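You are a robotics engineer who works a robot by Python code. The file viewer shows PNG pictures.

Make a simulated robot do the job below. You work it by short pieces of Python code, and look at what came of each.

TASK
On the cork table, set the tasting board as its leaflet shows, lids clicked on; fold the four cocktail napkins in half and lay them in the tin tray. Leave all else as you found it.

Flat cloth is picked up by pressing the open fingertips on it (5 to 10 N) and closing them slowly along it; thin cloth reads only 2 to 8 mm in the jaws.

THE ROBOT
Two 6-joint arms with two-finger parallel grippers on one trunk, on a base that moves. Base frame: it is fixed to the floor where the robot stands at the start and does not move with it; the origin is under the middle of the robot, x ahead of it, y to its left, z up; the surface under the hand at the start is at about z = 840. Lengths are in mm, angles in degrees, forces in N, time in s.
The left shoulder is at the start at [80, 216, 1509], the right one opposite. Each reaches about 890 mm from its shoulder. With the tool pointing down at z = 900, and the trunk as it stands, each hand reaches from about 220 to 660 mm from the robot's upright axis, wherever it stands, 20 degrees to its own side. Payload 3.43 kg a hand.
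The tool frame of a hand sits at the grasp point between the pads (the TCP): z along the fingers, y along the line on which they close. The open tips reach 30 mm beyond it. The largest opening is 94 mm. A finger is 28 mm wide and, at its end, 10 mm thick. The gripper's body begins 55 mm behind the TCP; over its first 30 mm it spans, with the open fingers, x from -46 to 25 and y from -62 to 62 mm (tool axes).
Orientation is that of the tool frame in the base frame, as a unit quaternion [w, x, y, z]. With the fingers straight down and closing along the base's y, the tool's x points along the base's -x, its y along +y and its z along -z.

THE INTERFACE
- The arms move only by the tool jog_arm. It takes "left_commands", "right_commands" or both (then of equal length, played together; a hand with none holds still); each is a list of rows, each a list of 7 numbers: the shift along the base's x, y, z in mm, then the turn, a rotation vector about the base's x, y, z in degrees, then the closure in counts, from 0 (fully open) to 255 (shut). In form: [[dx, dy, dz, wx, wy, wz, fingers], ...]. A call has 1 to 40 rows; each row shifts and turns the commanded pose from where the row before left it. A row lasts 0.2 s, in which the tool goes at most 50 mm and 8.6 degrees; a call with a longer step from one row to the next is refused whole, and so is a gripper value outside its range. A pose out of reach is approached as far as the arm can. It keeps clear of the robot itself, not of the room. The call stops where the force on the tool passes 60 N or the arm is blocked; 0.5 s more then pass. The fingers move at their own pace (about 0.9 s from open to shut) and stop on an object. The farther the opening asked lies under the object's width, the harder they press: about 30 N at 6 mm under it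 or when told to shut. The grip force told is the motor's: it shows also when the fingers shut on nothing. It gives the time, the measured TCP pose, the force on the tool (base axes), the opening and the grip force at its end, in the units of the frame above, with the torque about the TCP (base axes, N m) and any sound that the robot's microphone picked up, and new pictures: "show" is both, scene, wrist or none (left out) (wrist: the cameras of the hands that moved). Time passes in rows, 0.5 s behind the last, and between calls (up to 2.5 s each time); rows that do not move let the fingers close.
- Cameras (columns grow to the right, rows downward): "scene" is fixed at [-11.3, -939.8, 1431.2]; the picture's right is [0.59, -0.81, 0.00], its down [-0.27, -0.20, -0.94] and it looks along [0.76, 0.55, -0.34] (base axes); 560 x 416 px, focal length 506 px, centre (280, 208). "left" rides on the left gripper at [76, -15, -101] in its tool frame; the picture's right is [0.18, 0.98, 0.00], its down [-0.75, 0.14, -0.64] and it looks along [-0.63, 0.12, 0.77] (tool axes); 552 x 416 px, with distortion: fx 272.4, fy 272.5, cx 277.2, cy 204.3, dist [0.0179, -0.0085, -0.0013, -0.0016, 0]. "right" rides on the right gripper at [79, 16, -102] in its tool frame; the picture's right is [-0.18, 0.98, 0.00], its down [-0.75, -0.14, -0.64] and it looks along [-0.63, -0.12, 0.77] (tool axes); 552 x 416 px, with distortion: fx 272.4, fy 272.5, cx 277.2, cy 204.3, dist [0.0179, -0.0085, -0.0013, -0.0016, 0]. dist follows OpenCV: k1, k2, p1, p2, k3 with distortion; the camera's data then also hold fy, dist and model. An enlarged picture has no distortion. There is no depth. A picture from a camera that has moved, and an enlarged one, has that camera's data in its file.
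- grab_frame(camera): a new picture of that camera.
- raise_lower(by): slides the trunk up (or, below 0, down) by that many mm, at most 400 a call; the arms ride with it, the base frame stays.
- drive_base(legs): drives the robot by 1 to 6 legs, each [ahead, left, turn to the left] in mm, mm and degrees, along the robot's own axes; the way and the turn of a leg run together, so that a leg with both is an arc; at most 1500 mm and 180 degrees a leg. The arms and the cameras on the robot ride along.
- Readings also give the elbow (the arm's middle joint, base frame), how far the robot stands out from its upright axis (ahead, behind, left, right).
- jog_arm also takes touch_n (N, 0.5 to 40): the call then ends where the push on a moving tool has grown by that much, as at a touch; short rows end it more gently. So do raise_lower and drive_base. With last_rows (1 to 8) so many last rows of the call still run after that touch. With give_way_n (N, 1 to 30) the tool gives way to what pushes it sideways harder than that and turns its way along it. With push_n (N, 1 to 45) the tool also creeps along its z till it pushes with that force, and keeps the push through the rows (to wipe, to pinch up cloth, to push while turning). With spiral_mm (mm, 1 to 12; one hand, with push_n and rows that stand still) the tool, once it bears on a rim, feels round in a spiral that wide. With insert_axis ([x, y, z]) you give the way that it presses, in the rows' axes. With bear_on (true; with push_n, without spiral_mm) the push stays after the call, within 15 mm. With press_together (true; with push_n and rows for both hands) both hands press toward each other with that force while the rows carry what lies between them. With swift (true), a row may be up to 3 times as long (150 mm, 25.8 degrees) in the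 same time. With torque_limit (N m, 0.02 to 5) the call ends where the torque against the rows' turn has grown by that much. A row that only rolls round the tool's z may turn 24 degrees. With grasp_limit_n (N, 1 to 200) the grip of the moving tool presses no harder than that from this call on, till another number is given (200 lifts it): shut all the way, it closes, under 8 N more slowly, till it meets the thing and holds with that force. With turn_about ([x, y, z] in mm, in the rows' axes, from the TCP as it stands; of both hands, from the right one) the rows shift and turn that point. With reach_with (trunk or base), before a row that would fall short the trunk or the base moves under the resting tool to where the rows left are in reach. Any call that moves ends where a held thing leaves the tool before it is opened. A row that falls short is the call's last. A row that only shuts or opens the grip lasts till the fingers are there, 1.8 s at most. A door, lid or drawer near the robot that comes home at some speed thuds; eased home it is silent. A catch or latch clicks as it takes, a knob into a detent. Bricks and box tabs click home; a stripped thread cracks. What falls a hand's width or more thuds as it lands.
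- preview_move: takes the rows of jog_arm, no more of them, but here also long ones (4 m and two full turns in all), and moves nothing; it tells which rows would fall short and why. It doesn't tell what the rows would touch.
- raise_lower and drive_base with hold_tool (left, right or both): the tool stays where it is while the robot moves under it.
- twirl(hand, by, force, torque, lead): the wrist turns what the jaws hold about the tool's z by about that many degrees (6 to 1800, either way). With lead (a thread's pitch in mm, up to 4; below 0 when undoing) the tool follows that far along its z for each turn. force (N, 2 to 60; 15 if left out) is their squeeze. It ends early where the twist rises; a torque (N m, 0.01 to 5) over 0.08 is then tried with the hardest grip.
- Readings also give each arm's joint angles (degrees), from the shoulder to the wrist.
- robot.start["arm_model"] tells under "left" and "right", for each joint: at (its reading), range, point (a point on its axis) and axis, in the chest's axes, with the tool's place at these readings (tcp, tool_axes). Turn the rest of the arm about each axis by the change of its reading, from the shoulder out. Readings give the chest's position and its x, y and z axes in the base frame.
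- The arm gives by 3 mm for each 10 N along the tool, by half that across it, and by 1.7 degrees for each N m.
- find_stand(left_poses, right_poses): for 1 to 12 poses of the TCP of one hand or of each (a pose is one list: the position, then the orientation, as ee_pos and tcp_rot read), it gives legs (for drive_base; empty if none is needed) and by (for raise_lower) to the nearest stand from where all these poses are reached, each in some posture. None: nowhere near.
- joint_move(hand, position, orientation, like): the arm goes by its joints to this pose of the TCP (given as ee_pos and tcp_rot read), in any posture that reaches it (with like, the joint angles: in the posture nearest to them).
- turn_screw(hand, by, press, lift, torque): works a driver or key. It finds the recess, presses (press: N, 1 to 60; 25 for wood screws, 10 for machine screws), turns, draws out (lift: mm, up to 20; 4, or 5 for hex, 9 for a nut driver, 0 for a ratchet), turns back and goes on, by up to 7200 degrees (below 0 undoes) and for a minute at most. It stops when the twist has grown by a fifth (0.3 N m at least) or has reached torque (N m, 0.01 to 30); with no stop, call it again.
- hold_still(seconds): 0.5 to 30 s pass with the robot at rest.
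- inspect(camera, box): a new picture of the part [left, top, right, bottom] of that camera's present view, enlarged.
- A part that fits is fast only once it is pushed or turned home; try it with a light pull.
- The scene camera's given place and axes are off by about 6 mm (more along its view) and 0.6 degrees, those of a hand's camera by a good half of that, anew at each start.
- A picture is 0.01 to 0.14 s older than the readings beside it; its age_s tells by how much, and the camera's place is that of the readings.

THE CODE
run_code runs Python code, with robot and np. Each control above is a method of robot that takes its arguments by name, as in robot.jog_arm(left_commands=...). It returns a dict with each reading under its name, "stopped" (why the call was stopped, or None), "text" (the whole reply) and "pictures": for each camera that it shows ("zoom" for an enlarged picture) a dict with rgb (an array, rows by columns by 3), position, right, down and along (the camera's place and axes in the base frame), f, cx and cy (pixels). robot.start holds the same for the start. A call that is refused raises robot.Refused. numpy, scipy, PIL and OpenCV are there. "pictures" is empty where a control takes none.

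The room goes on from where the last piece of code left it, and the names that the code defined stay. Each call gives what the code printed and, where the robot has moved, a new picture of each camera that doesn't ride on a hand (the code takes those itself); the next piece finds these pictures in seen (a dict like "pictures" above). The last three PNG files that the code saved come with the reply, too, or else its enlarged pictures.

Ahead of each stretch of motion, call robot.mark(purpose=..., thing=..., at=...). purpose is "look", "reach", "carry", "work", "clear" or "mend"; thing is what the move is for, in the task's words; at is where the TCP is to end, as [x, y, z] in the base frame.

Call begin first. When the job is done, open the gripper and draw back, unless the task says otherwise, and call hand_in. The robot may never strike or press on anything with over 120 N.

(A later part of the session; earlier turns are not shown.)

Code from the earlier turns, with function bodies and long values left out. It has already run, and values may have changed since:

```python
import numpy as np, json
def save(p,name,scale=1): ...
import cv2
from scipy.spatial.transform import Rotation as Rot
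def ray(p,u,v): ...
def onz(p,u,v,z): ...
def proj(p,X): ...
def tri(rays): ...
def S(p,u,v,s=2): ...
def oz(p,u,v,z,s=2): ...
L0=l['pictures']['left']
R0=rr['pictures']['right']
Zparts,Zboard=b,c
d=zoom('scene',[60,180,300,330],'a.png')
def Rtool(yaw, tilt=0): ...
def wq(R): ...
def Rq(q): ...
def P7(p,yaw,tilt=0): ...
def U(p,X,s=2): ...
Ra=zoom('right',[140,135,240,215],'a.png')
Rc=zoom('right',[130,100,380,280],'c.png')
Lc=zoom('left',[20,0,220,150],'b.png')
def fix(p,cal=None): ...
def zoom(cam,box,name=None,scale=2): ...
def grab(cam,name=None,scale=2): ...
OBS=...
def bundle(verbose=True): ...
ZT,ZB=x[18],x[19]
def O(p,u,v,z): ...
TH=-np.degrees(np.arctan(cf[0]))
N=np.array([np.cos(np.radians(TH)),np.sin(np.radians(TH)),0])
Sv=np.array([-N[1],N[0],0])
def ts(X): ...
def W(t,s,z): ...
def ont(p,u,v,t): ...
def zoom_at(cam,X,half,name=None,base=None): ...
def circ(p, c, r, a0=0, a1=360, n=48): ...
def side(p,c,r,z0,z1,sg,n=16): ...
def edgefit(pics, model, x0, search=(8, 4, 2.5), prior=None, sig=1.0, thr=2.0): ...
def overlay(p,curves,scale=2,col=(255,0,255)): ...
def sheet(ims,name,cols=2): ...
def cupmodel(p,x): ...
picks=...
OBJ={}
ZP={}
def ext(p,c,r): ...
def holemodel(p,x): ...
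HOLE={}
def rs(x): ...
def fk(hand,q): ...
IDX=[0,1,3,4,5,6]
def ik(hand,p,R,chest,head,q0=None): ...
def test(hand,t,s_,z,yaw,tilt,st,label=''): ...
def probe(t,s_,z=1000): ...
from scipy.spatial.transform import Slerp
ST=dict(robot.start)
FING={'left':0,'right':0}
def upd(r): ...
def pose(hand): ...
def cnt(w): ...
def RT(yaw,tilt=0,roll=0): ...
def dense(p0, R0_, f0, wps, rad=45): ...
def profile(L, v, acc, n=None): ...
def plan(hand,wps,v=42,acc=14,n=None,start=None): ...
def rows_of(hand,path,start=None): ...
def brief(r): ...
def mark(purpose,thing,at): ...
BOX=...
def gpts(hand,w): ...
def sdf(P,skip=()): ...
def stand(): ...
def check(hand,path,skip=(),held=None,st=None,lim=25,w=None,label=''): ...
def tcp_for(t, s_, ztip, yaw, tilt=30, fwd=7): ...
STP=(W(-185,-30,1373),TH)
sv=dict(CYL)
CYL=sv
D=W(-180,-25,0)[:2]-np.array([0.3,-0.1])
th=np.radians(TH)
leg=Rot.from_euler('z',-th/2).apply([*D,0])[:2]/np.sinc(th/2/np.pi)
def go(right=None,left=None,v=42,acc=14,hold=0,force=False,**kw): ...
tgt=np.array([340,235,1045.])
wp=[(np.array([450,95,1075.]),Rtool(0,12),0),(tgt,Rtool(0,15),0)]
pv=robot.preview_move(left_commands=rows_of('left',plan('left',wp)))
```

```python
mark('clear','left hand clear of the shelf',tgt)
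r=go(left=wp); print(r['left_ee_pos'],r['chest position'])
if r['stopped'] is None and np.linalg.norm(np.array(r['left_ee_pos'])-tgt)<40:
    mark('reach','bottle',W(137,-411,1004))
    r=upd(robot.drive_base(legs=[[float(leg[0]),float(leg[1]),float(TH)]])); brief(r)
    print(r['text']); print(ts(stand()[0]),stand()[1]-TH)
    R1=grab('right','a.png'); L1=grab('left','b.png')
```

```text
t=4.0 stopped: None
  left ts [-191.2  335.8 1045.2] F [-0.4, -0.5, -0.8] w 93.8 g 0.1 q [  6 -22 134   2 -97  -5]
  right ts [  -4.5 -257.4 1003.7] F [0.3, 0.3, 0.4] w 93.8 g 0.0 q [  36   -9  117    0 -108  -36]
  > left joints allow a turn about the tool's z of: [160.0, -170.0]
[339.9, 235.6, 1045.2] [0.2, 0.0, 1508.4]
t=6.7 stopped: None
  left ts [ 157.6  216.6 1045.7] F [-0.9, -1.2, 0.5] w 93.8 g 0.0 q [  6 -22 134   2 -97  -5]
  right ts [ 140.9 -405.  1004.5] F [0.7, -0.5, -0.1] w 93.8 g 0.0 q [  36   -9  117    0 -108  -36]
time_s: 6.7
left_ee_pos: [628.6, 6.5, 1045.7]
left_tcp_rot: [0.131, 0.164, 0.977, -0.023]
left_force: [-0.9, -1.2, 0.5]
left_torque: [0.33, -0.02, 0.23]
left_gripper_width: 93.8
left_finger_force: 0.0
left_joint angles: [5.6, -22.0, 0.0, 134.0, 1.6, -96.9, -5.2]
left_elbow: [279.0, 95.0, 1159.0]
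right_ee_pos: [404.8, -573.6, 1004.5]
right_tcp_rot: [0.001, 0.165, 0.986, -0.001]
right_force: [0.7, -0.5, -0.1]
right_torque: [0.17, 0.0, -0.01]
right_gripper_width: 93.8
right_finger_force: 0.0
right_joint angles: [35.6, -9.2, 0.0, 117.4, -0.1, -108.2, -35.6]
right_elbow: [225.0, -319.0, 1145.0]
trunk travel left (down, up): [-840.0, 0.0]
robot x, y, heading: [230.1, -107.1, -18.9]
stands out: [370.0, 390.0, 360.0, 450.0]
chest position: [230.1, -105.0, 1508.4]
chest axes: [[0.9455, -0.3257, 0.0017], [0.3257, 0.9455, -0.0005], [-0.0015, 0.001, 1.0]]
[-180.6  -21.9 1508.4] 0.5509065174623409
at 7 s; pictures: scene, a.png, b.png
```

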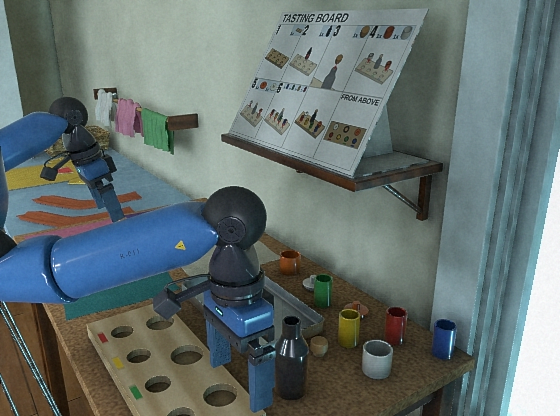

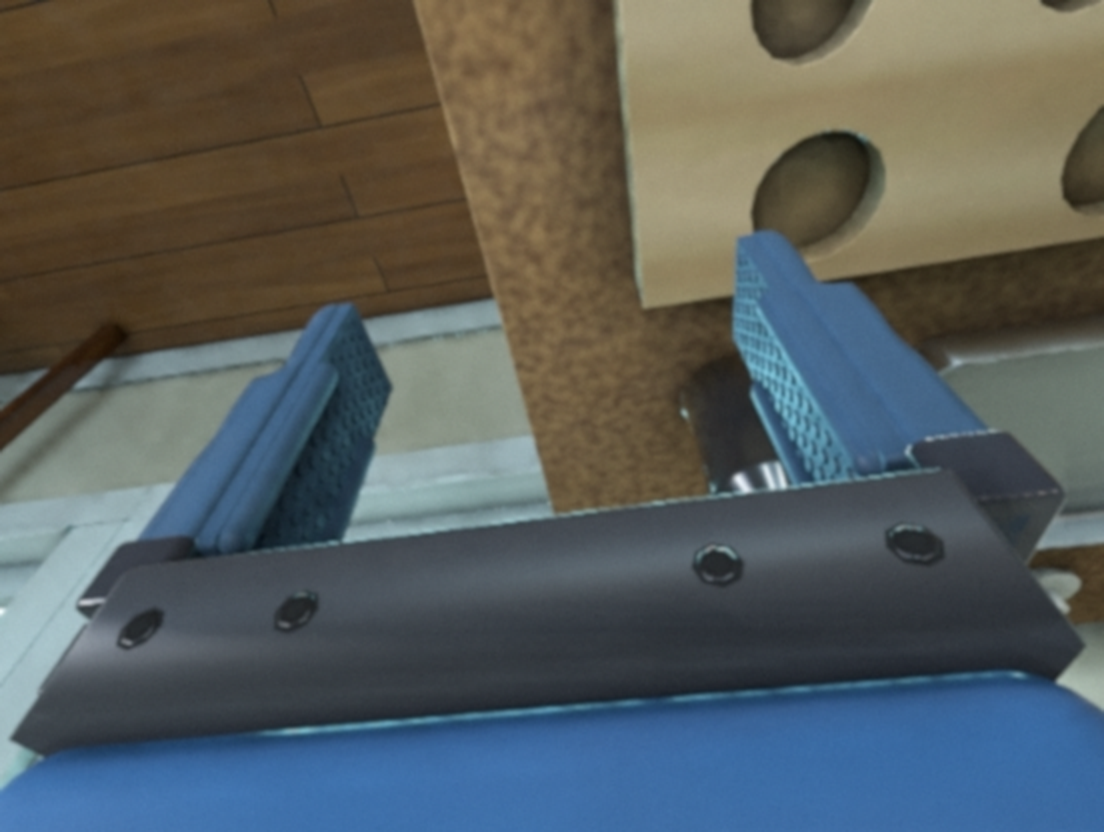

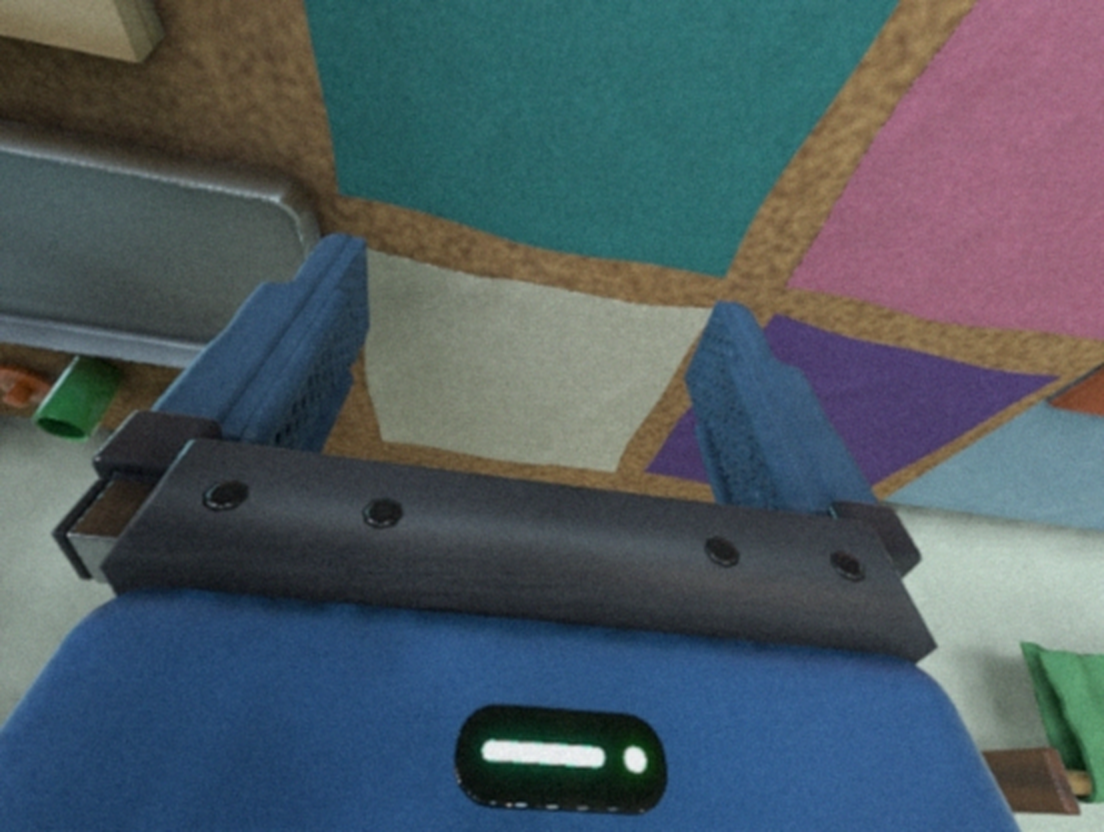

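```python
def shift(pa,pb,box):
    x0,y0,x1,y1=box; A=cv2.cvtColor(pa['rgb'].astype('uint8'),cv2.COLOR_RGB2GRAY).astype('float32'); B=cv2.cvtColor(pb['rgb'].astype('uint8'),cv2.COLOR_RGB2GRAY).astype('float32')
    m=cv2.matchTemplate(cv2.resize(B[y0-6:y1+6,x0-6:x1+6],None,fx=8,fy=8,interpolation=cv2.INTER_CUBIC),cv2.resize(A[y0:y1,x0:x1],None,fx=8,fy=8,interpolation=cv2.INTER_CUBIC),cv2.TM_CCOEFF_NORMED)
    j=np.unravel_index(m.argmax(),m.shape); return (j[1]/8-6,j[0]/8-6,round(float(m.max()),2))
bx=[(52,300,88,334),(130,292,166,322),(342,268,378,300),(440,258,476,290)]
print([shift(R0,R1,b_) for b_ in bx])
for k in range(3):
    R1b=grab('right'); print([shift(R0,R1b,b_) for b_ in bx],R1b['position'],R1b['age_s'])
R1z=zoom('right',[290,0,552,190],'a.png')
L1a=zoom('left',[0,0,240,180],'b.png'); L1b=zoom('left',[290,90,552,260],'c.png')
```

```text
[(np.float64(0.5), np.float64(-2.25), 0.46), (np.float64(0.125), np.float64(-2.5), 0.81), (np.float64(-0.625), np.float64(-2.5), 0.9), (np.float64(-0.625), np.float64(-1.625), 0.84)]
[(np.float64(0.375), np.float64(-2.25), 0.46), (np.float64(0.125), np.float64(-2.5), 0.82), (np.float64(-0.625), np.float64(-2.5), 0.89), (np.float64(-0.625), np.float64(-1.625), 0.84)] [ 336.4 -533.5 1106.2] 0.05
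[(np.float64(0.5), np.float64(-2.25), 0.46), (np.float64(0.25), np.float64(-2.5), 0.82), (np.float64(-0.625), np.float64(-2.5), 0.9), (np.float64(-0.625), np.float64(-1.625), 0.84)] [ 336.4 -533.5 1106.2] 0.05
[(np.float64(0.5), np.float64(-2.25), 0.46), (np.float64(0.125), np.float64(-2.5), 0.82), (np.float64(-0.625), np.float64(-2.5), 0.9), (np.float64(-0.5), np.float64(-1.625), 0.84)] [ 336.4 -533.5 1106.2] 0.05
at 7 s; pictures: a.png, b.png, c.png
```

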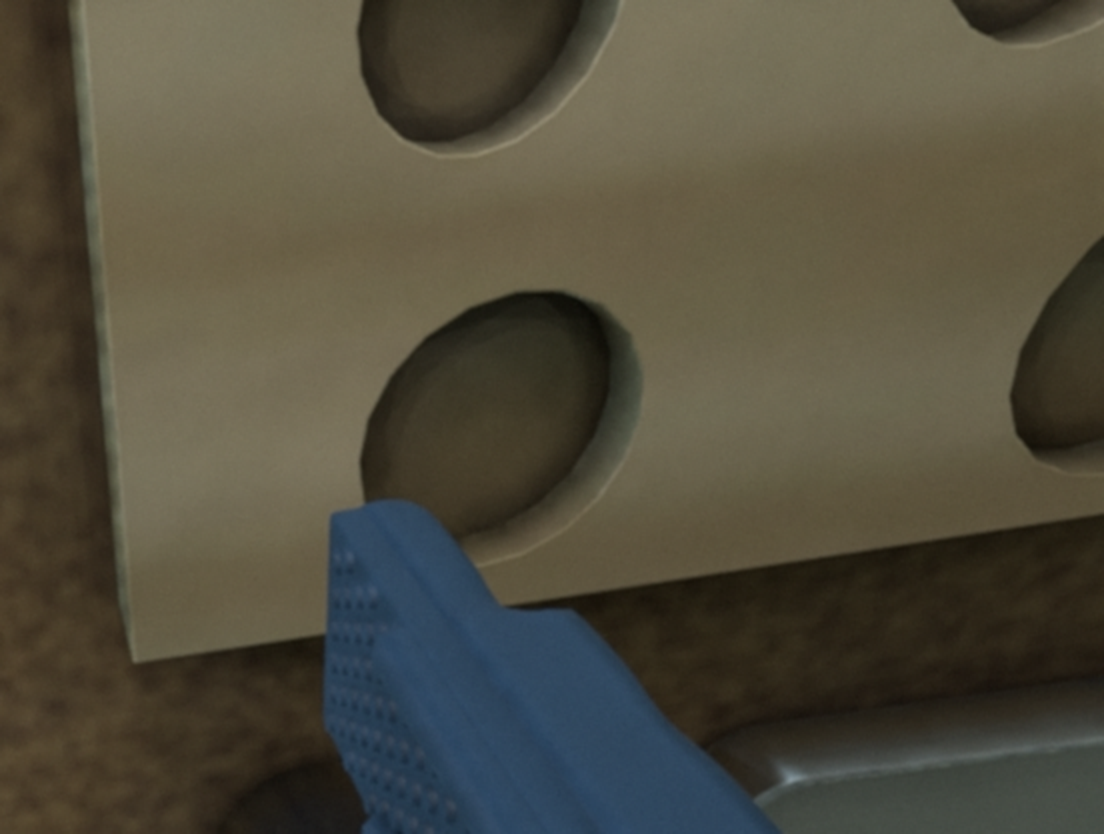

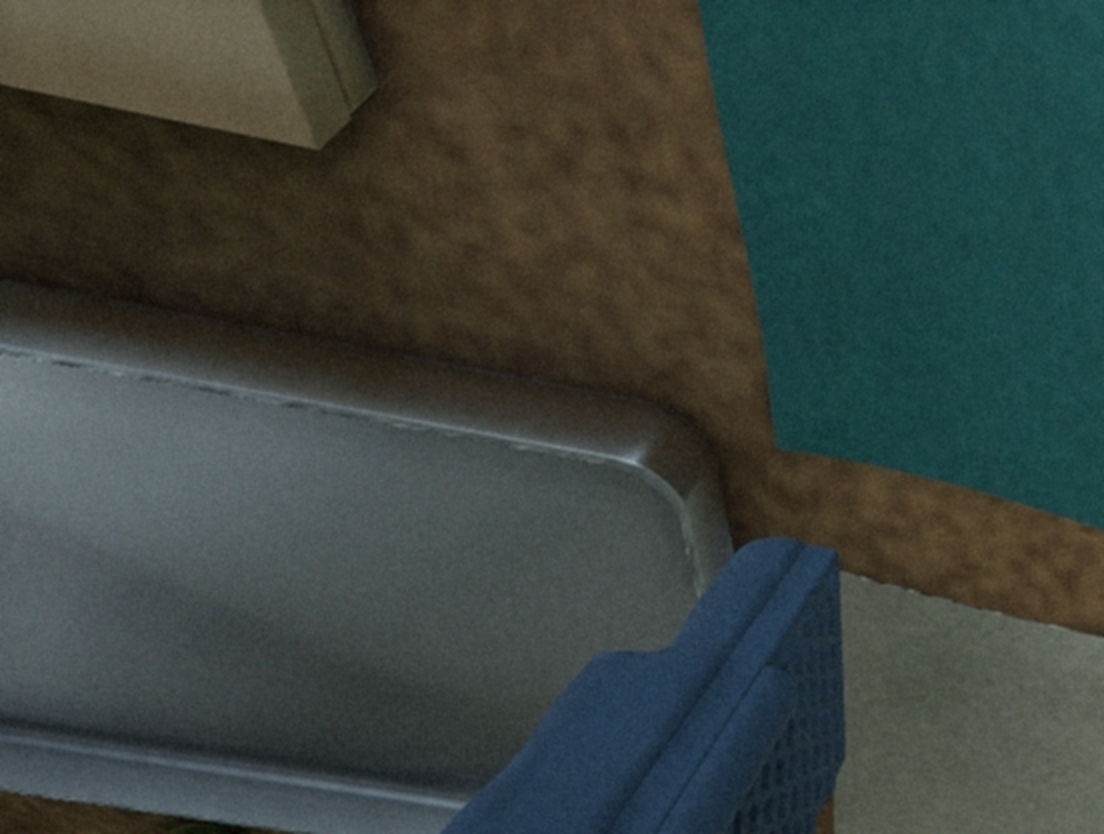

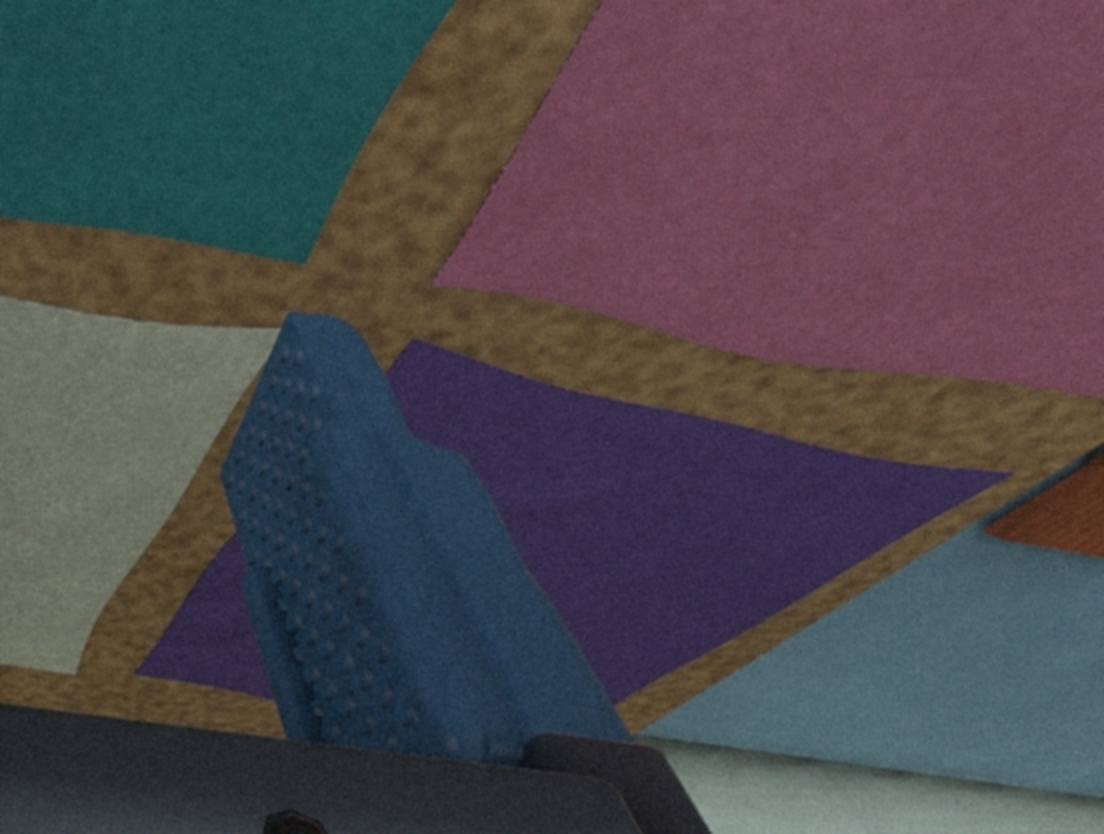

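```python
OB={o[0]:o for o in OBS}
def addobs(n,pl,p,uv):
    if n not in OB: OB[n]=(n,pl,[]); OBS.append(OB[n])
    OB[n][2].append((p,tuple(uv)))
HR=dict(white=27,orange=27,bottle=29.1,green=20.8,yellow=20.8,red=20.8,blue=20.8)
HOLE['red']=np.r_[W(94.6,-36,0)[:2],20.8]
def fithole(p,n,search=(8,4,2),arc=(0,355)):
    md=lambda p,x:[circ(p,[x[0],x[1],ZB],x[2],*arc,60)]
    x,m,k=edgefit([p],md,[*HOLE[n][:2],HR[n]],search=search,prior=[50,50,.3])
    print('hole',n,ts([x[0],x[1],ZB])[:2],'r%.1f'%x[2],'res%.2f'%m,k); return x,md(fix(p),x)
def addhole(p,n,**k):
    x,cv=fithole(p,n,**k); addobs('h'+n,'B',p,U(fix(p),[x[0],x[1],ZB])[0]); return cv
for n in('white','bottle','orange','green','yellow'): addhole(ZP['h'+n],n)
for n in('blue','green','orange'): addhole(Rc,n,search=(5,3,2))
addhole(Lc,'white',search=(5,3,2))
cv=addhole(R1z,'orange')+addhole(R1z,'blue')
addobs('bBR','B',R1z,(133,662)); addobs('bBR','B',Zboard,(1047,822))
addobs('bBL','B',L1a,(319,150)); addobs('teal1','T',L1a,(776,449)); addobs('teal2','T',L1b,(306,264)); addobs('pink1','T',L1b,(433,286)); addobs('purple1','T',L1b,(413,338))
for n,a1,a2 in(('purple2',(1017,473),(296,230)),('purple4',(134,674),(788,278)),('cream3',(76,674),(819,289))): addobs(n,'T',d,a2); addobs(n,'T',L1b,a1)
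Sred=zoom_at('scene',W(94.6,-36,ZB),35); c2=addhole(Sred,'red')
Sblue=zoom_at('scene',W(94.6,-305,ZB),35); 
Ra1=zoom('right',[140,135,240,215]); Rb1=zoom('right',[335,105,435,185])
sheet([overlay(R1z,cv,1),overlay(Sred,c2,1)],'a.png'); save(Ra1,'b.png',2); save(Rb1,'c.png',2)
x=bundle(); 
```

```text
hole white [167.1 -45.1] r27.2 res0.38 63
hole bottle [ 167.6 -169.8] r29.2 res0.39 63
hole orange [ 167.8 -295. ] r27.1 res0.29 63
hole green [  94.9 -215.8] r21.0 res0.23 63
hole yellow [  94.6 -126. ] r20.9 res0.16 54
hole blue [  94.8 -305.2] r20.6 res0.03 63
hole green [  94.6 -215.5] r20.6 res0.03 63
hole orange [ 166.9 -295. ] r26.5 res0.24 63
hole white [166.  -45.3] r26.8 res0.22 33
hole orange [ 166.7 -296.1] r26.5 res0.15 56
hole blue [  95.2 -306.5] r20.6 res0.21 32
hole red [ 94.2 -36.1] r20.9 res0.19 63
scene [1.91, 4.89, 3.99, -0.55, 0.04, -0.34] sd [1.8, 2.01, 1.87, 0.11, 0.1, 0.13]
left [4.09, 0.12, -3.03, -0.27, -0.08, 0.05] sd [0.52, 0.48, 0.57, 0.14, 0.15, 0.11]
right [-0.3, -0.49, 11.3, 0.26, 0.6, 0.02] sd [0.61, 0.53, 0.49, 0.17, 0.19, 0.11]
zt,zb [840.1 866.4] [1.2 0.6] cost 14.553245933783433 maxres 1.8836578549743839
[ 0.3  0.8  0.4 -0.9  0.1 -0.6  1.2  0.  -0.5 -0.8 -0.2  0.1 -0.1 -0.1  1.9  0.8  1.7  0.1  0.1  0.2 -0.5 -0.6 -0.7  0.2  0.9 -0.7 -0.   0.  -0.3 -0.   0.1
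 -0.1  0.3  0.1  0.2 -0.5 -0.3  1.2  0.1 -0.7  0.8  1.  -0.7  0.1 -0.5  0.3  0.3  1.  -0.8  0.  -0.8  0.4 -0.2  0.5 -0.2 -0.6 -0.8 -0.2 -0.1  0.  -0.1 -0.3
 -0.1  0.2  0.  -0.   0.  -0.2  0.5  0.2 -0.2 -0.1 -0.8 -0.8 -0.1  0.2  0.1  0.  -0.3 -0.5  0.1 -0.   0.4  0.1  1.  -0.4  0.1 -0.2 -0.   0.   0.  -0.2 -0.1
 -0.3 -0.1 -0.1  0.4 -0.2 -0.1  0.  -0.  -0.  -0.   0.1 -0.8 -0.1 -0.3  0.1  0.2  0.4  0.3  0.1  0.1  0.2  0.   0.1 -0.2  0.2  0.4  0.5  0.4 -0.1  0.1  0.2
  0.2  0.2 -0.2  0.3  0.6  0.3  0.2 -0.1  0.  -0.5  0.4 -0.3  0.5  0.   0.   0.   0.  -0.4  0.7 -0.2  0.3  0.4  0.7 -0.  -0.1 -0.  -0.1  0.1  0.  -0.   0.
 -0.2 -0.7  0.1  0.4 -0.  -0.2 -0.4 -0.1 -0.1 -0.8 -0.  -0.3  0.4 -0.   0.3 -0.  -0.1  0.4  0.   0.4  0.2  0.1  0.5  0.1  0.2  0.   0.   0. ]
teal1 [ 699.1 -141.   840.4] [0.8 0.9 1.1]
teal2 [790.3  90.2 839.5] [1.4 1.  1.4]
cream1 [ 736.1 -147.2  840.1] [1.3 1.1 1.6]
cream2 [818.5  86.5 839.9] [1.8 1.6 1.5]
purple1 [827.1 128.5 840. ] [1.6 1.2 1.4]
pink1 [803.1 130.7 840.2] [1.5 1.2 1.4]
bBL [ 610.3 -184.7  866.3] [0.6 0.8 0.6]
bFL [ 459.8 -130.7  866.4] [1.1 1.6 0.6]
red1 [ 451.5 -177.3  866.4] [0.9 1.3 0.6]
g1 [ 391.  -348.1  866.4] [0.6 0.7 0.6]
g2 [ 401.3 -351.5  866.4] [0.7 0.7 0.6]
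g3 [ 379.3 -381.7  866.4] [0.7 0.7 0.6]
g4 [ 389.5 -385.3  866.4] [0.6 0.7 0.6]
bFLlow [ 458.8 -132.7  840.4] [1.4 2.  1.5]
hwhite [ 549.6 -242.8  866.4] [0.7 0.9 0.6]
hbottle [ 508.6 -360.5  866.4] [0.9 1.  0.6]
horange [ 466.3 -478.8  866.4] [0.7 0.6 0.6]
hgreen [ 424.8 -379.3  866.4] [0.6 0.7 0.6]
hyellow [ 454.7 -294.5  866.4] [0.8 1.  0.6]
hblue [ 394.8 -464.5  866.3] [0.5 0.6 0.6]
bBR [ 476.8 -562.4  866.3] [0.8 0.7 0.6]
purple2 [921.9 358.4 840.1] [2.7 2.6 1.6]
purple4 [1059.5   30.   840.1] [2.6 1.5 1.4]
cream3 [1056.9    0.7  840.3] [2.5 1.5 1.4]
hred [ 484.5 -209.6  866.4] [0.9 1.2 0.6]
at 7 s; pictures: a.png, b.png, c.png
```

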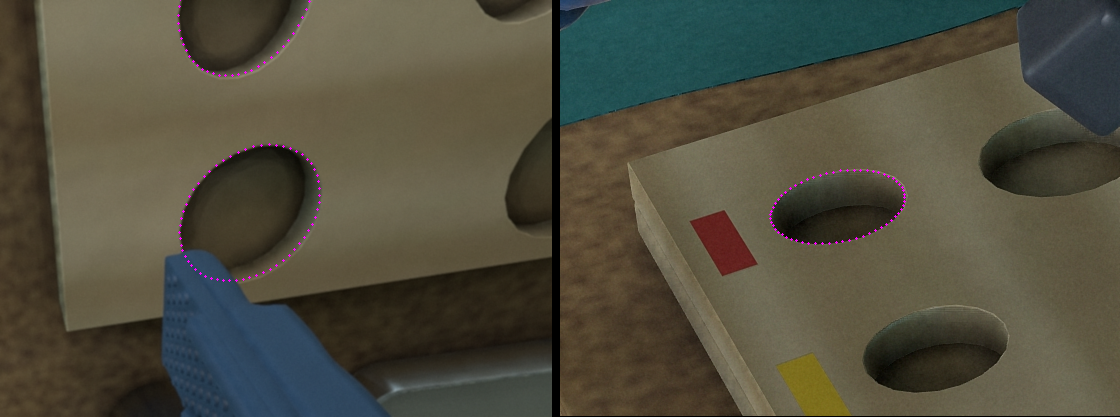

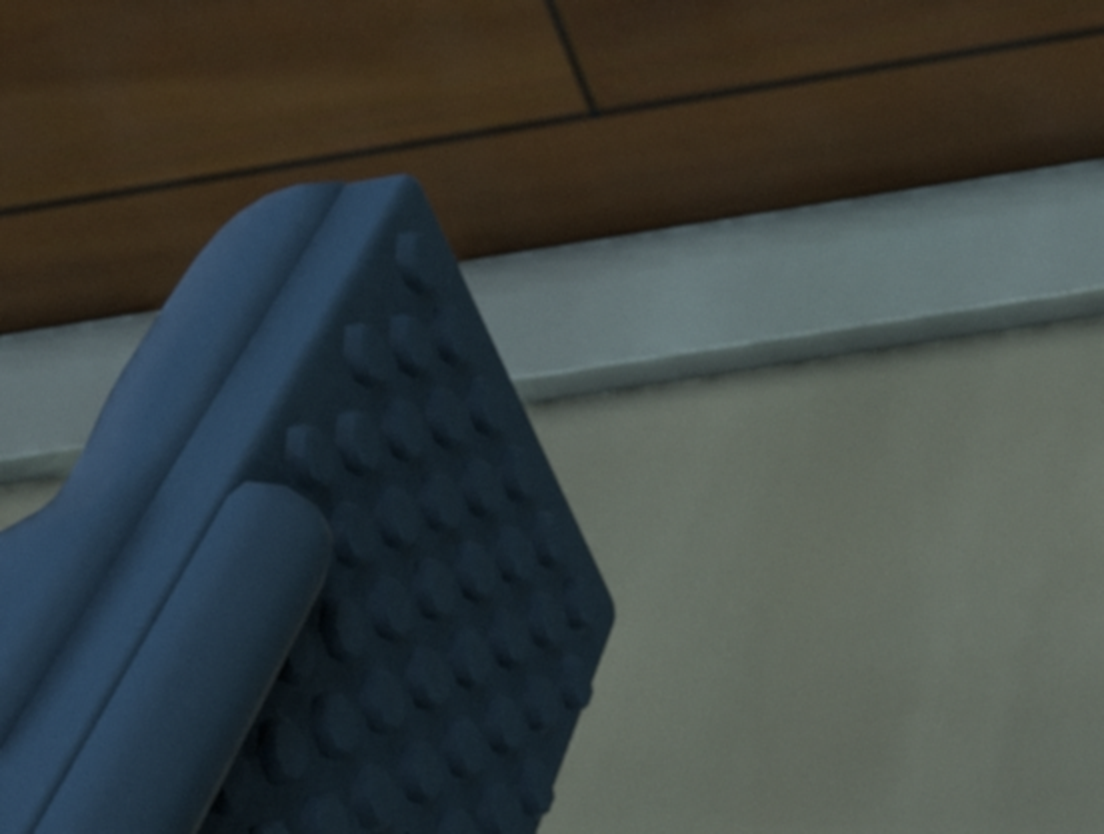

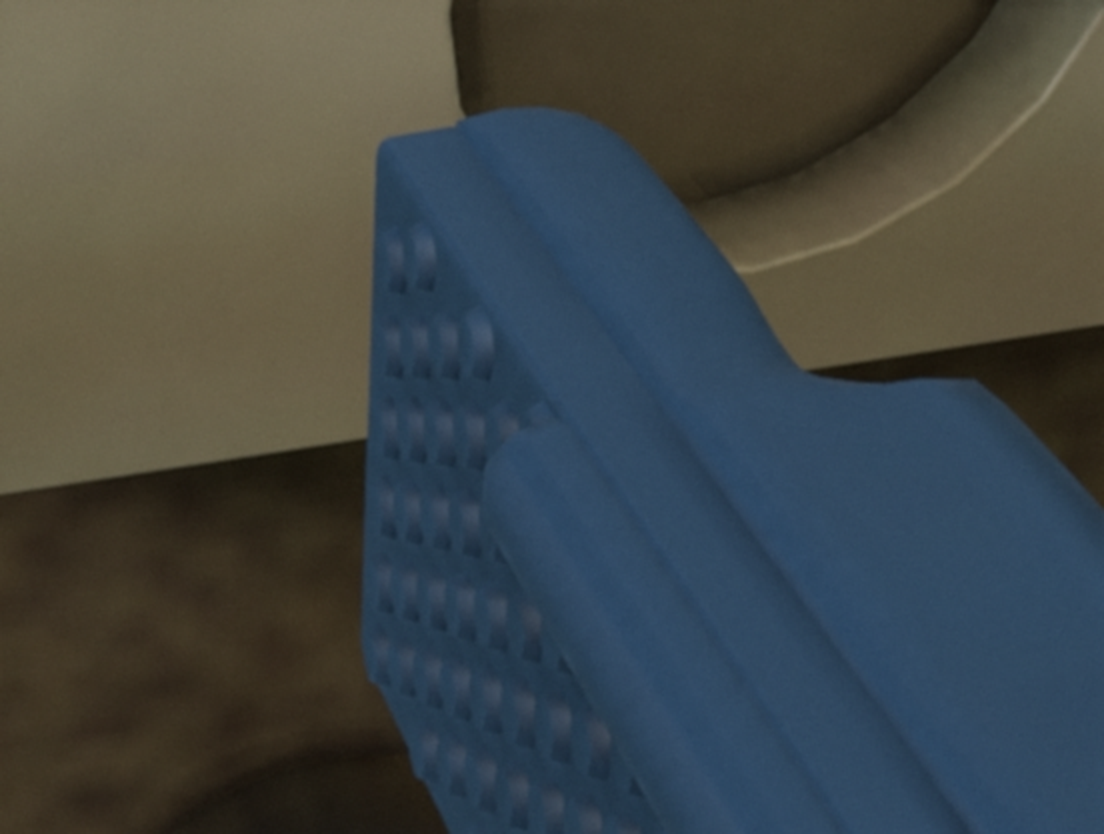

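```python
ZT=840.0; ZB=866.3
def refit():
    for n in picks:
        x,m,k=edgefit([ZP[n]],cupmodel,OBJ[n],search=(6,3,2)); OBJ[n]=x; print(n,ts([x[0],x[1],0])[:2],x[2:],round(m,2))
refit()
for k,o in enumerate(OBS):
    if o[0][0]=='h': HOLE[o[0][1:]]=np.r_[x[20+3*k:22+3*k],HR[o[0][1:]]]
def botmodel(p,x):
    c=x[:2]; z=x[2]
    return [circ(p,[*c,z+x[3]],15.4,100,260,20),circ(p,[*c,z],x[4],-75,75,24),side(p,c,x[4],z+8,z+78,1),side(p,c,x[4],z+8,z+78,-1),side(p,c,15.4,z+113,z+130,1,8),side(p,c,15.4,z+113,z+130,-1,8)]
xb,m,k=edgefit([ZP['bottle']],botmodel,[*OBJ['bottle'][:2],ZT,134,28],search=(6,3,2),prior=[50,50,.01,5,1]); print(xb,m,ts([*xb[:2],0])); OBJ['bottle']=xb
tb,sb,_=ts([*xb[:2],0]); YB=-8
G=tcp_for(tb,sb,901,YB); Rg=RT(YB,30); fw=RT(YB,0).apply([-1,0,0])
pre=G-fw*62+[0,0,35]
wp=[(G-fw*105+[0,0,62]-Sv*15,RT(YB,24),cnt(84)),(pre,Rg,cnt(80))]
check('right',plan('right',wp),label='pre',lim=30)
mark('reach','bottle',G)
r=go(right=wp)
P1=grab('right','a.png')
```

```text
orange [538.  35.] [26.  45.3] 0.23
green [ 508.5 -131.7] [19.7 61.6] 0.26
yellow [ 459.3 -272.7] [20.1 60.8] 0.26
red [ 540.1 -317.4] [20.1 61. ] 0.3
blue [ 583.1 -398.5] [20.1 60.7] 0.27
white [ 444.7 -364.9] [26.1 44.6] 0.3
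[ 571.  -543.   840.   133.8   27.8] 0.2890047265363822 [ 287.3 -320.5    0. ]
pre n 8 ikerr 0 qmin [  16  -23  116    1 -107  -35] qmax [ 35 -10 124   6 -65  -8] | 
Traceback (most recent call last):
  File "code21", line 18, in <module>
    r=go(right=wp)
  File "code17", line 9, in go
    if 'short' in pv['text'].replace('no row','') and 'would fall short' in pv['text'] and not force: raise RuntimeError('PREVIEW '+pv['text'])
                                                                                                      ^^^^^^^^^^^^^^^^^^^^^^^^^^^^^^^^^^^^^^^^^
RuntimeError: PREVIEW right hand would fall short: row 5 (row 5: the arm would meet the robot's body; short by 22.0 mm and 6.0 degrees; another posture of the arm reaches the last pose; with reach_with the robot looks for a place from which the rows are in reach)
at 7 s; pictures: scene
```

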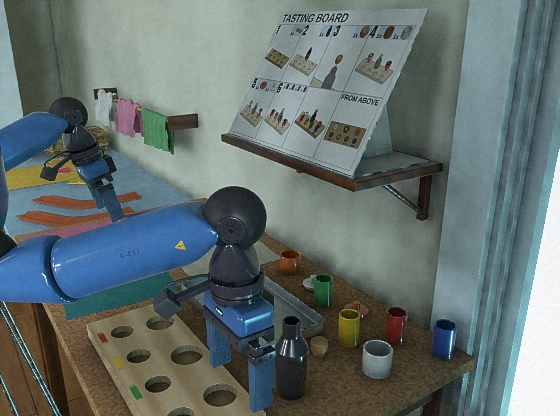

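```python
def pvw(hand,poses,dz=0,ds=0,dt=0):
    path=[(np.asarray(p)+[0,0,dz]-Sv*ds-N*dt,R,0) for p,R in poses]
    return robot.preview_move(**{hand+'_commands':rows_of(hand,path)})['text']
safe=[(W(330,-400,1000),RT(0,10)),(W(380,-260,950),RT(0,25))]
def okpose(p,R,dz=0,**k):
    path=[(a_,b_,0) for a_,b_ in safe]+[(np.asarray(p)+[0,0,dz]-Sv*k.get('ds',0)-N*k.get('dt',0),R,0)]
    tx=robot.preview_move(right_commands=rows_of('right',path))['text']
    return 'ok' if tx.startswith('every') else ('body' if 'body' in tx else tx.split('(row')[1][:22])
def qof(p,R,dz=0):
    ch,hd=stand(); q,er,pts=ik('right',np.asarray(p)+[0,0,dz],R,ch,hd,[0,0,0,110,0,-80,0]); return np.round(q[[0,1,3]]).astype(int)
for dz in(0,105):
  for n,t,s_,zt,yaws in [('bottle',167.5,-170,925,(10,40)),('cork',167.5,-170,1010,(10,40)),('orange',167.8,-295,895,(-30,0,30)),('blue',95,-305,910,(-40,0,40,70)),('green',95,-216,910,(0,30,60)),('yellow',95,-126,910,(15,40)),('red',95,-36,910,(30,60))]:
    print(dz,n,[(y,okpose(tcp_for(t,s_,zt,y),RT(y,30),dz),qof(tcp_for(t,s_,zt,y),RT(y,30),dz).tolist()) for y in yaws])
```

```text
0 bottle [(10, 'ok', [-16, -30, 120]), (40, 'ok', [2, -28, 118])]
0 cork [(10, 'ok', [-16, -30, 135]), (40, 'ok', [2, -27, 133])]
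0 orange [(-30, 'ok', [2, -29, 113]), (0, 'body', [21, -29, 113]), (30, 'body', [34, -23, 110])]
0 blue [(-40, 'ok', [-1, -39, 121]), (0, 'body', [40, -39, 121]), (40, 'body', [52, -28, 116]), (70, 'body', [48, -19, 110])]
0 green [(0, 'ok', [-13, -43, 122]), (30, 'body', [20, -40, 121]), (60, 'body', [29, -31, 117])]
0 yellow [(15, 'ok', [-43, -37, 120]), (40, 'ok', [-20, -38, 120])]
0 red [(30, 'ok', [-55, -28, 116]), (60, 'ok', [-37, -29, 116])]
105 bottle [(10, 'ok', [-16, -30, 138]), (40, 'ok', [2, -27, 136])]
105 cork [(10, ' 3: joint 3 at its end', [-17, -21, 147]), (40, ' 3: joint 3 at its end', [2, -19, 147])]
105 orange [(-30, 'ok', [2, -29, 132]), (0, 'body', [21, -30, 133]), (30, 'body', [34, -23, 129])]
105 blue [(-40, 'ok', [-1, -41, 140]), (0, 'body', [40, -41, 140]), (40, 'body', [52, -28, 134]), (70, 'body', [47, -21, 129])]
105 green [(0, 'ok', [-13, -46, 142]), (30, 'body', [20, -42, 141]), (60, 'body', [29, -32, 136])]
105 yellow [(15, 'ok', [-43, -39, 139]), (40, 'ok', [-20, -40, 140])]
105 red [(30, 'ok', [-55, -28, 135]), (60, 'ok', [-37, -29, 135])]
at 7 s; pictures: scene
```

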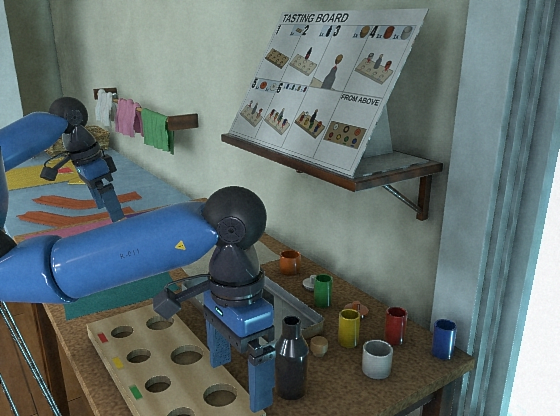

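```python
YB=-22
G=tcp_for(tb,sb,901,YB); Rg=RT(YB,30); fw=RT(YB,0).apply([-1,0,0])
pre=G-fw*58+[0,0,38]
wp=[(G-fw*92+[0,0,62]-Sv*14,RT(YB+4,17),cnt(86)),(pre,Rg,cnt(80))]
check('right',plan('right',wp),label='pre',lim=30)
mark('reach','bottle',G)
r=go(right=wp)
P1=grab('right','a.png')
```

```text
pre n 9 ikerr 0 qmin [   6  -20  115   -9 -107  -34] qmax [ 35 -10 122   2 -67  18] | 
t=9.0 stopped: None
  left ts [ 159.7  216.2 1045.2] F [-1.1, -1.1, 0.5] w 93.8 g 0.0 q [  6 -22 134   2 -97  -5]
  right ts [ 229.5 -296.3  970.7] F [-0.2, 0.5, 0.4] w 84.0 g 0.0 q [  6 -20 115  -9 -67  18]
  > right joints allow a turn about the tool's z of: [150.0, -190.0]
at 9 s; pictures: scene, a.png
```

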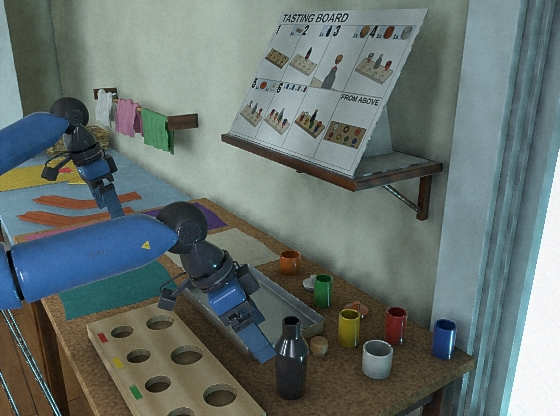

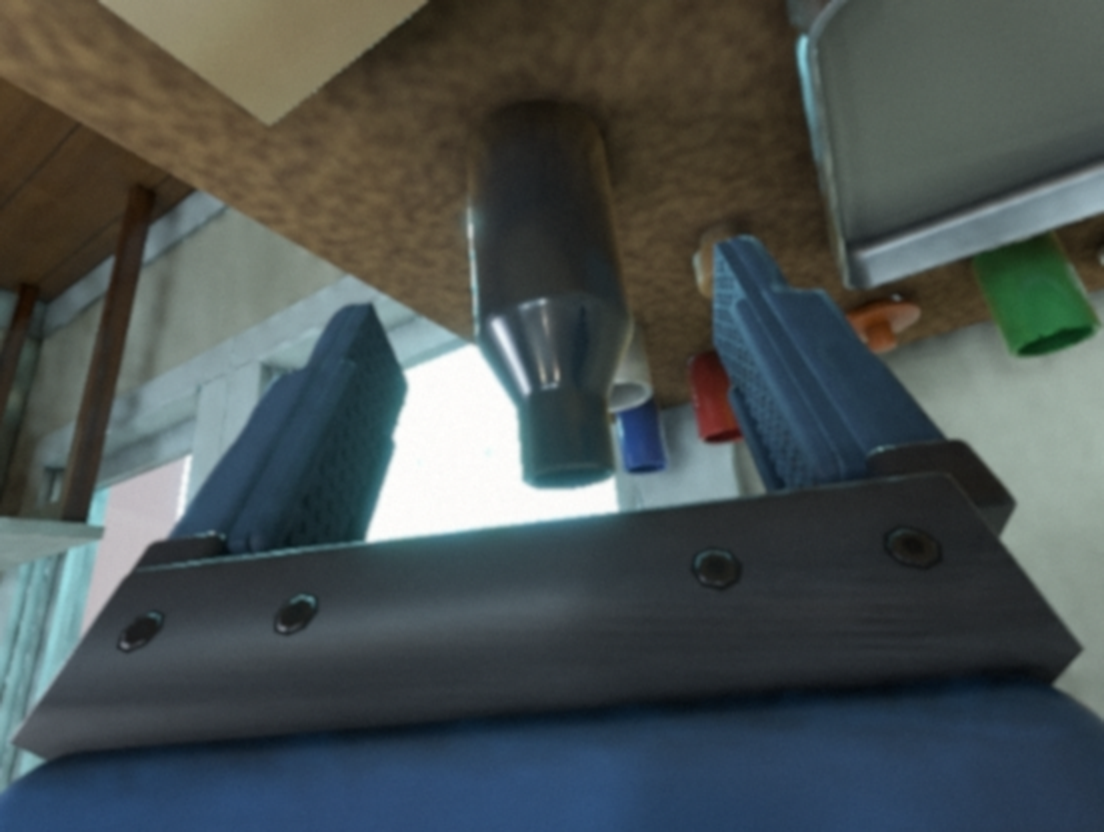

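```python
rg=robot.grab_frame(camera='right'); print(rg['text'],list(rg.keys()))
CAMT={}
def campose_tool(hand,p,r):
    M=np.stack([p['right'],p['down'],p['along']],1); Rt=Rq(r[hand+'_tcp_rot'])
    return Rt.inv().apply(np.asarray(p['position'])-r[hand+'_ee_pos']), Rt.inv()*Rot.from_matrix(M)
CAMT['right']=campose_tool('right',R0,robot.start);CAMT['left']=campose_tool('left',L0,robot.start); print(CAMT['right'][0],CAMT['left'][0])
def tool_of(p):
    o,Rc_=CAMT[p['cam']]; Rt=Rot.from_matrix(np.stack([p['right'],p['down'],p['along']],1))*Rc_.inv()
    return np.asarray(p['position'])-Rt.apply(o),Rt
P1=grab('right'); pt,Rt=tool_of(P1); print(ts(pt),ts(pre),np.degrees((Rt*Rg.inv()).as_rotvec()).round(2).tolist())
Z=zoom('right',[150,30,410,260]); 
x,m,k=edgefit([Z],botmodel,OBJ['bottle'],search=(8,4,2),prior=[50,50,.01,1,.3]); print(ts([*x[:2],0]),x,m,k)
Zs=zoom_at('scene',[*OBJ['bottle'][:2],910],55)
x2,m,k=edgefit([Z,Zs],botmodel,OBJ['bottle'],search=(8,4,2),prior=[50,50,.01,1,.3]); print(ts([*x2[:2],0]),x2,m,k)
overlay(Z,botmodel(fix(Z),x)).save('a.png')
```

```text
taken ['stopped', 'text', 'taken', 'pictures']
[  78.1   14.9 -101.3] [  75.9  -14.3 -101.4]
[ 230.3 -295.2  970.5] [ 227.  -296.1  972. ] [-0.01, 0.08, 0.11]
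[ 286.2 -321.3    0. ] [ 569.7 -543.4  840.   134.2   26.6] 0.36672239280498864 93
[ 286.7 -321.5    0. ] [ 570.2 -543.8  840.   134.2   26.9] 0.4138844027618015 182
at 9 s; pictures: a.png
```

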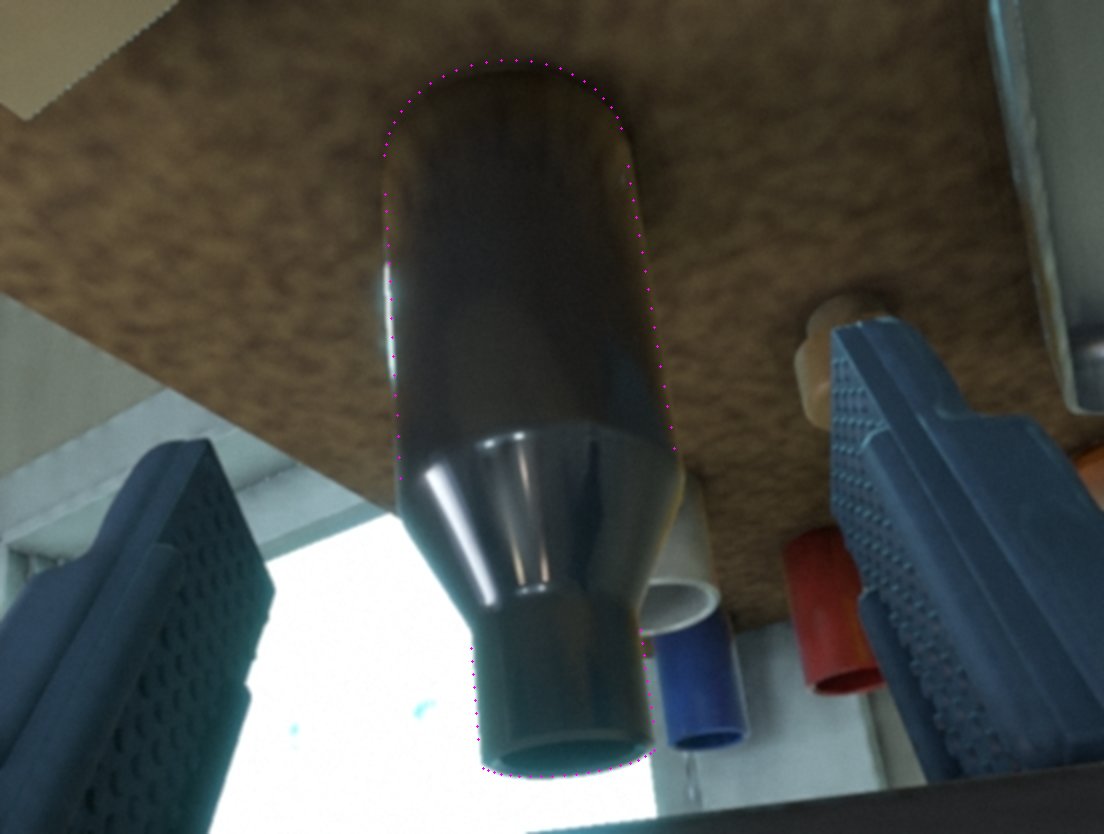

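```python
print(r['text']); print(ts(stand()[0]))
for p in (R0,Ra,Rc,R1,R1z,P1,Z): print(p['position'],np.round(p['along'],4).tolist())
print(campose_tool('right',P1,r)[0])
```

```text
time_s: 9.0
left_ee_pos: [630.5, 5.4, 1045.2]
left_tcp_rot: [0.13, 0.164, 0.978, -0.023]
left_force: [-1.1, -1.1, 0.5]
left_torque: [0.26, -0.08, 0.17]
left_gripper_width: 93.8
left_finger_force: 0.0
left_joint angles: [5.6, -22.0, 0.0, 134.0, 1.6, -96.9, -5.2]
left_elbow: [280.0, 95.0, 1159.0]
right_ee_pos: [524.7, -500.8, 970.7]
right_tcp_rot: [0.241, 0.342, 0.903, -0.091]
right_force: [-0.2, 0.5, 0.4]
right_torque: [-0.01, -0.15, 0.05]
right_gripper_width: 84.0
right_finger_force: 0.0
right_joint angles: [5.7, -19.9, 0.0, 115.3, -9.0, -66.9, 18.3]
right_elbow: [157.0, -300.0, 1155.1]
right joints allow a turn about the tool's z of: [150.0, -190.0]
trunk travel left (down, up): [-840.0, 0.0]
robot x, y, heading: [230.3, -107.2, -18.9]
stands out: [450.0, 390.0, 360.0, 370.0]
chest position: [232.6, -106.7, 1508.4]
chest axes: [[0.9455, -0.3256, -0.0002], [0.3256, 0.9455, 0.0], [0.0002, -0.0001, 1.0]]
[-177.7  -22.7 1508.4]
[ 239.  -370.8 1105.3] [0.6308, -0.1185, -0.7669]
[ 239.  -370.8 1105.3] [0.6308, -0.1185, -0.7669]
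[ 239.  -370.8 1105.3] [0.6308, -0.1185, -0.7669]
[ 336.4 -533.5 1106.2] [0.5593, -0.3182, -0.7654]
[ 336.4 -533.5 1106.2] [0.5593, -0.3182, -0.7654]
[ 447.1 -410.6 1019.3] [0.619, -0.7032, -0.3498]
[ 447.1 -410.6 1019.3] [0.619, -0.7032, -0.3498]
[  78.    16.2 -100.9]
at 9 s; pictures: none, as the robot has not moved
```

```python
CAMT['right']=(np.array([78.5,15.5,-101.5]),CAMT['right'][1])
def settle(hand,name=None):
    p=grab(hand,name); pt,Rt=tool_of(p); ST[hand+'_ee_pos']=list(pt); ST[hand+'_tcp_rot']=wq(Rt); return p
def go(right=None,left=None,v=42,acc=14,hold=0,force=False,then=None,first=None,**kw):
    W_={hd:w for hd,w in(('right',right),('left',left)) if w}
    for hd in W_: settle(hd)
    n=max(len(plan(hd,w,v,acc)) for hd,w in W_.items())
    args={}
    for hd,w in W_.items():
        rw=rows_of(hd,plan(hd,w,v,acc,n)); rw+=[[0,0,0,0,0,0,rw[-1][6]]]*hold
        if first is not None: rw=[[0,0,0,0,0,0,float(round(f_))] for f_ in first]+rw
        if then is not None: rw+=[[0,0,0,0,0,0,float(round(f_))] for f_ in then]
        args[hd+'_commands']=rw
    pv=robot.preview_move(**args)
    if not pv['text'].startswith('every') and not force: raise RuntimeError('PREVIEW '+pv['text'])
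    for hd in W_: FING[hd]=args[hd+'_commands'][-1][6]
    r=upd(robot.jog_arm(**args,**kw)); brief(r); return r
tb,sb=286.8,-321.0
G=tcp_for(tb,sb,901,YB)
wp=[(G,Rg,cnt(76))]
check('right',plan('right',wp),label='in',lim=15)
mark('reach','bottle',G)
r=go(right=wp,v=25,acc=10,hold=1,then=[255])
P2=settle('right','a.png'); print(ts(pose('right')[0]),ts(G))
Zs=zoom_at('scene',[*OBJ['bottle'][:2],910],60,'b.png')
```

```text
in n 5 ikerr 0 qmin [  6 -19 102  -9 -66  15] qmax [  9 -11 114  -8 -61  18] | bottle/finger 10@4, bottle/tip 10@4
t=11.7 stopped: None
  left ts [ 159.5  216.1 1045.2] F [-1.4, -1.2, 0.7] w 93.8 g 0.2 q [  6 -22 134   2 -97  -5]
  right ts [ 278.7 -318.9  934.4] F [1.5, 2.2, 2.4] w 55.4 g 30.0 q [  9 -11 102  -7 -62  15]
  > right joints allow a turn about the tool's z of: [150.0, -180.0]
[ 279.7 -318.4  934.6] [ 280.3 -318.4  934. ]
at 12 s; pictures: scene, a.png, b.png
```

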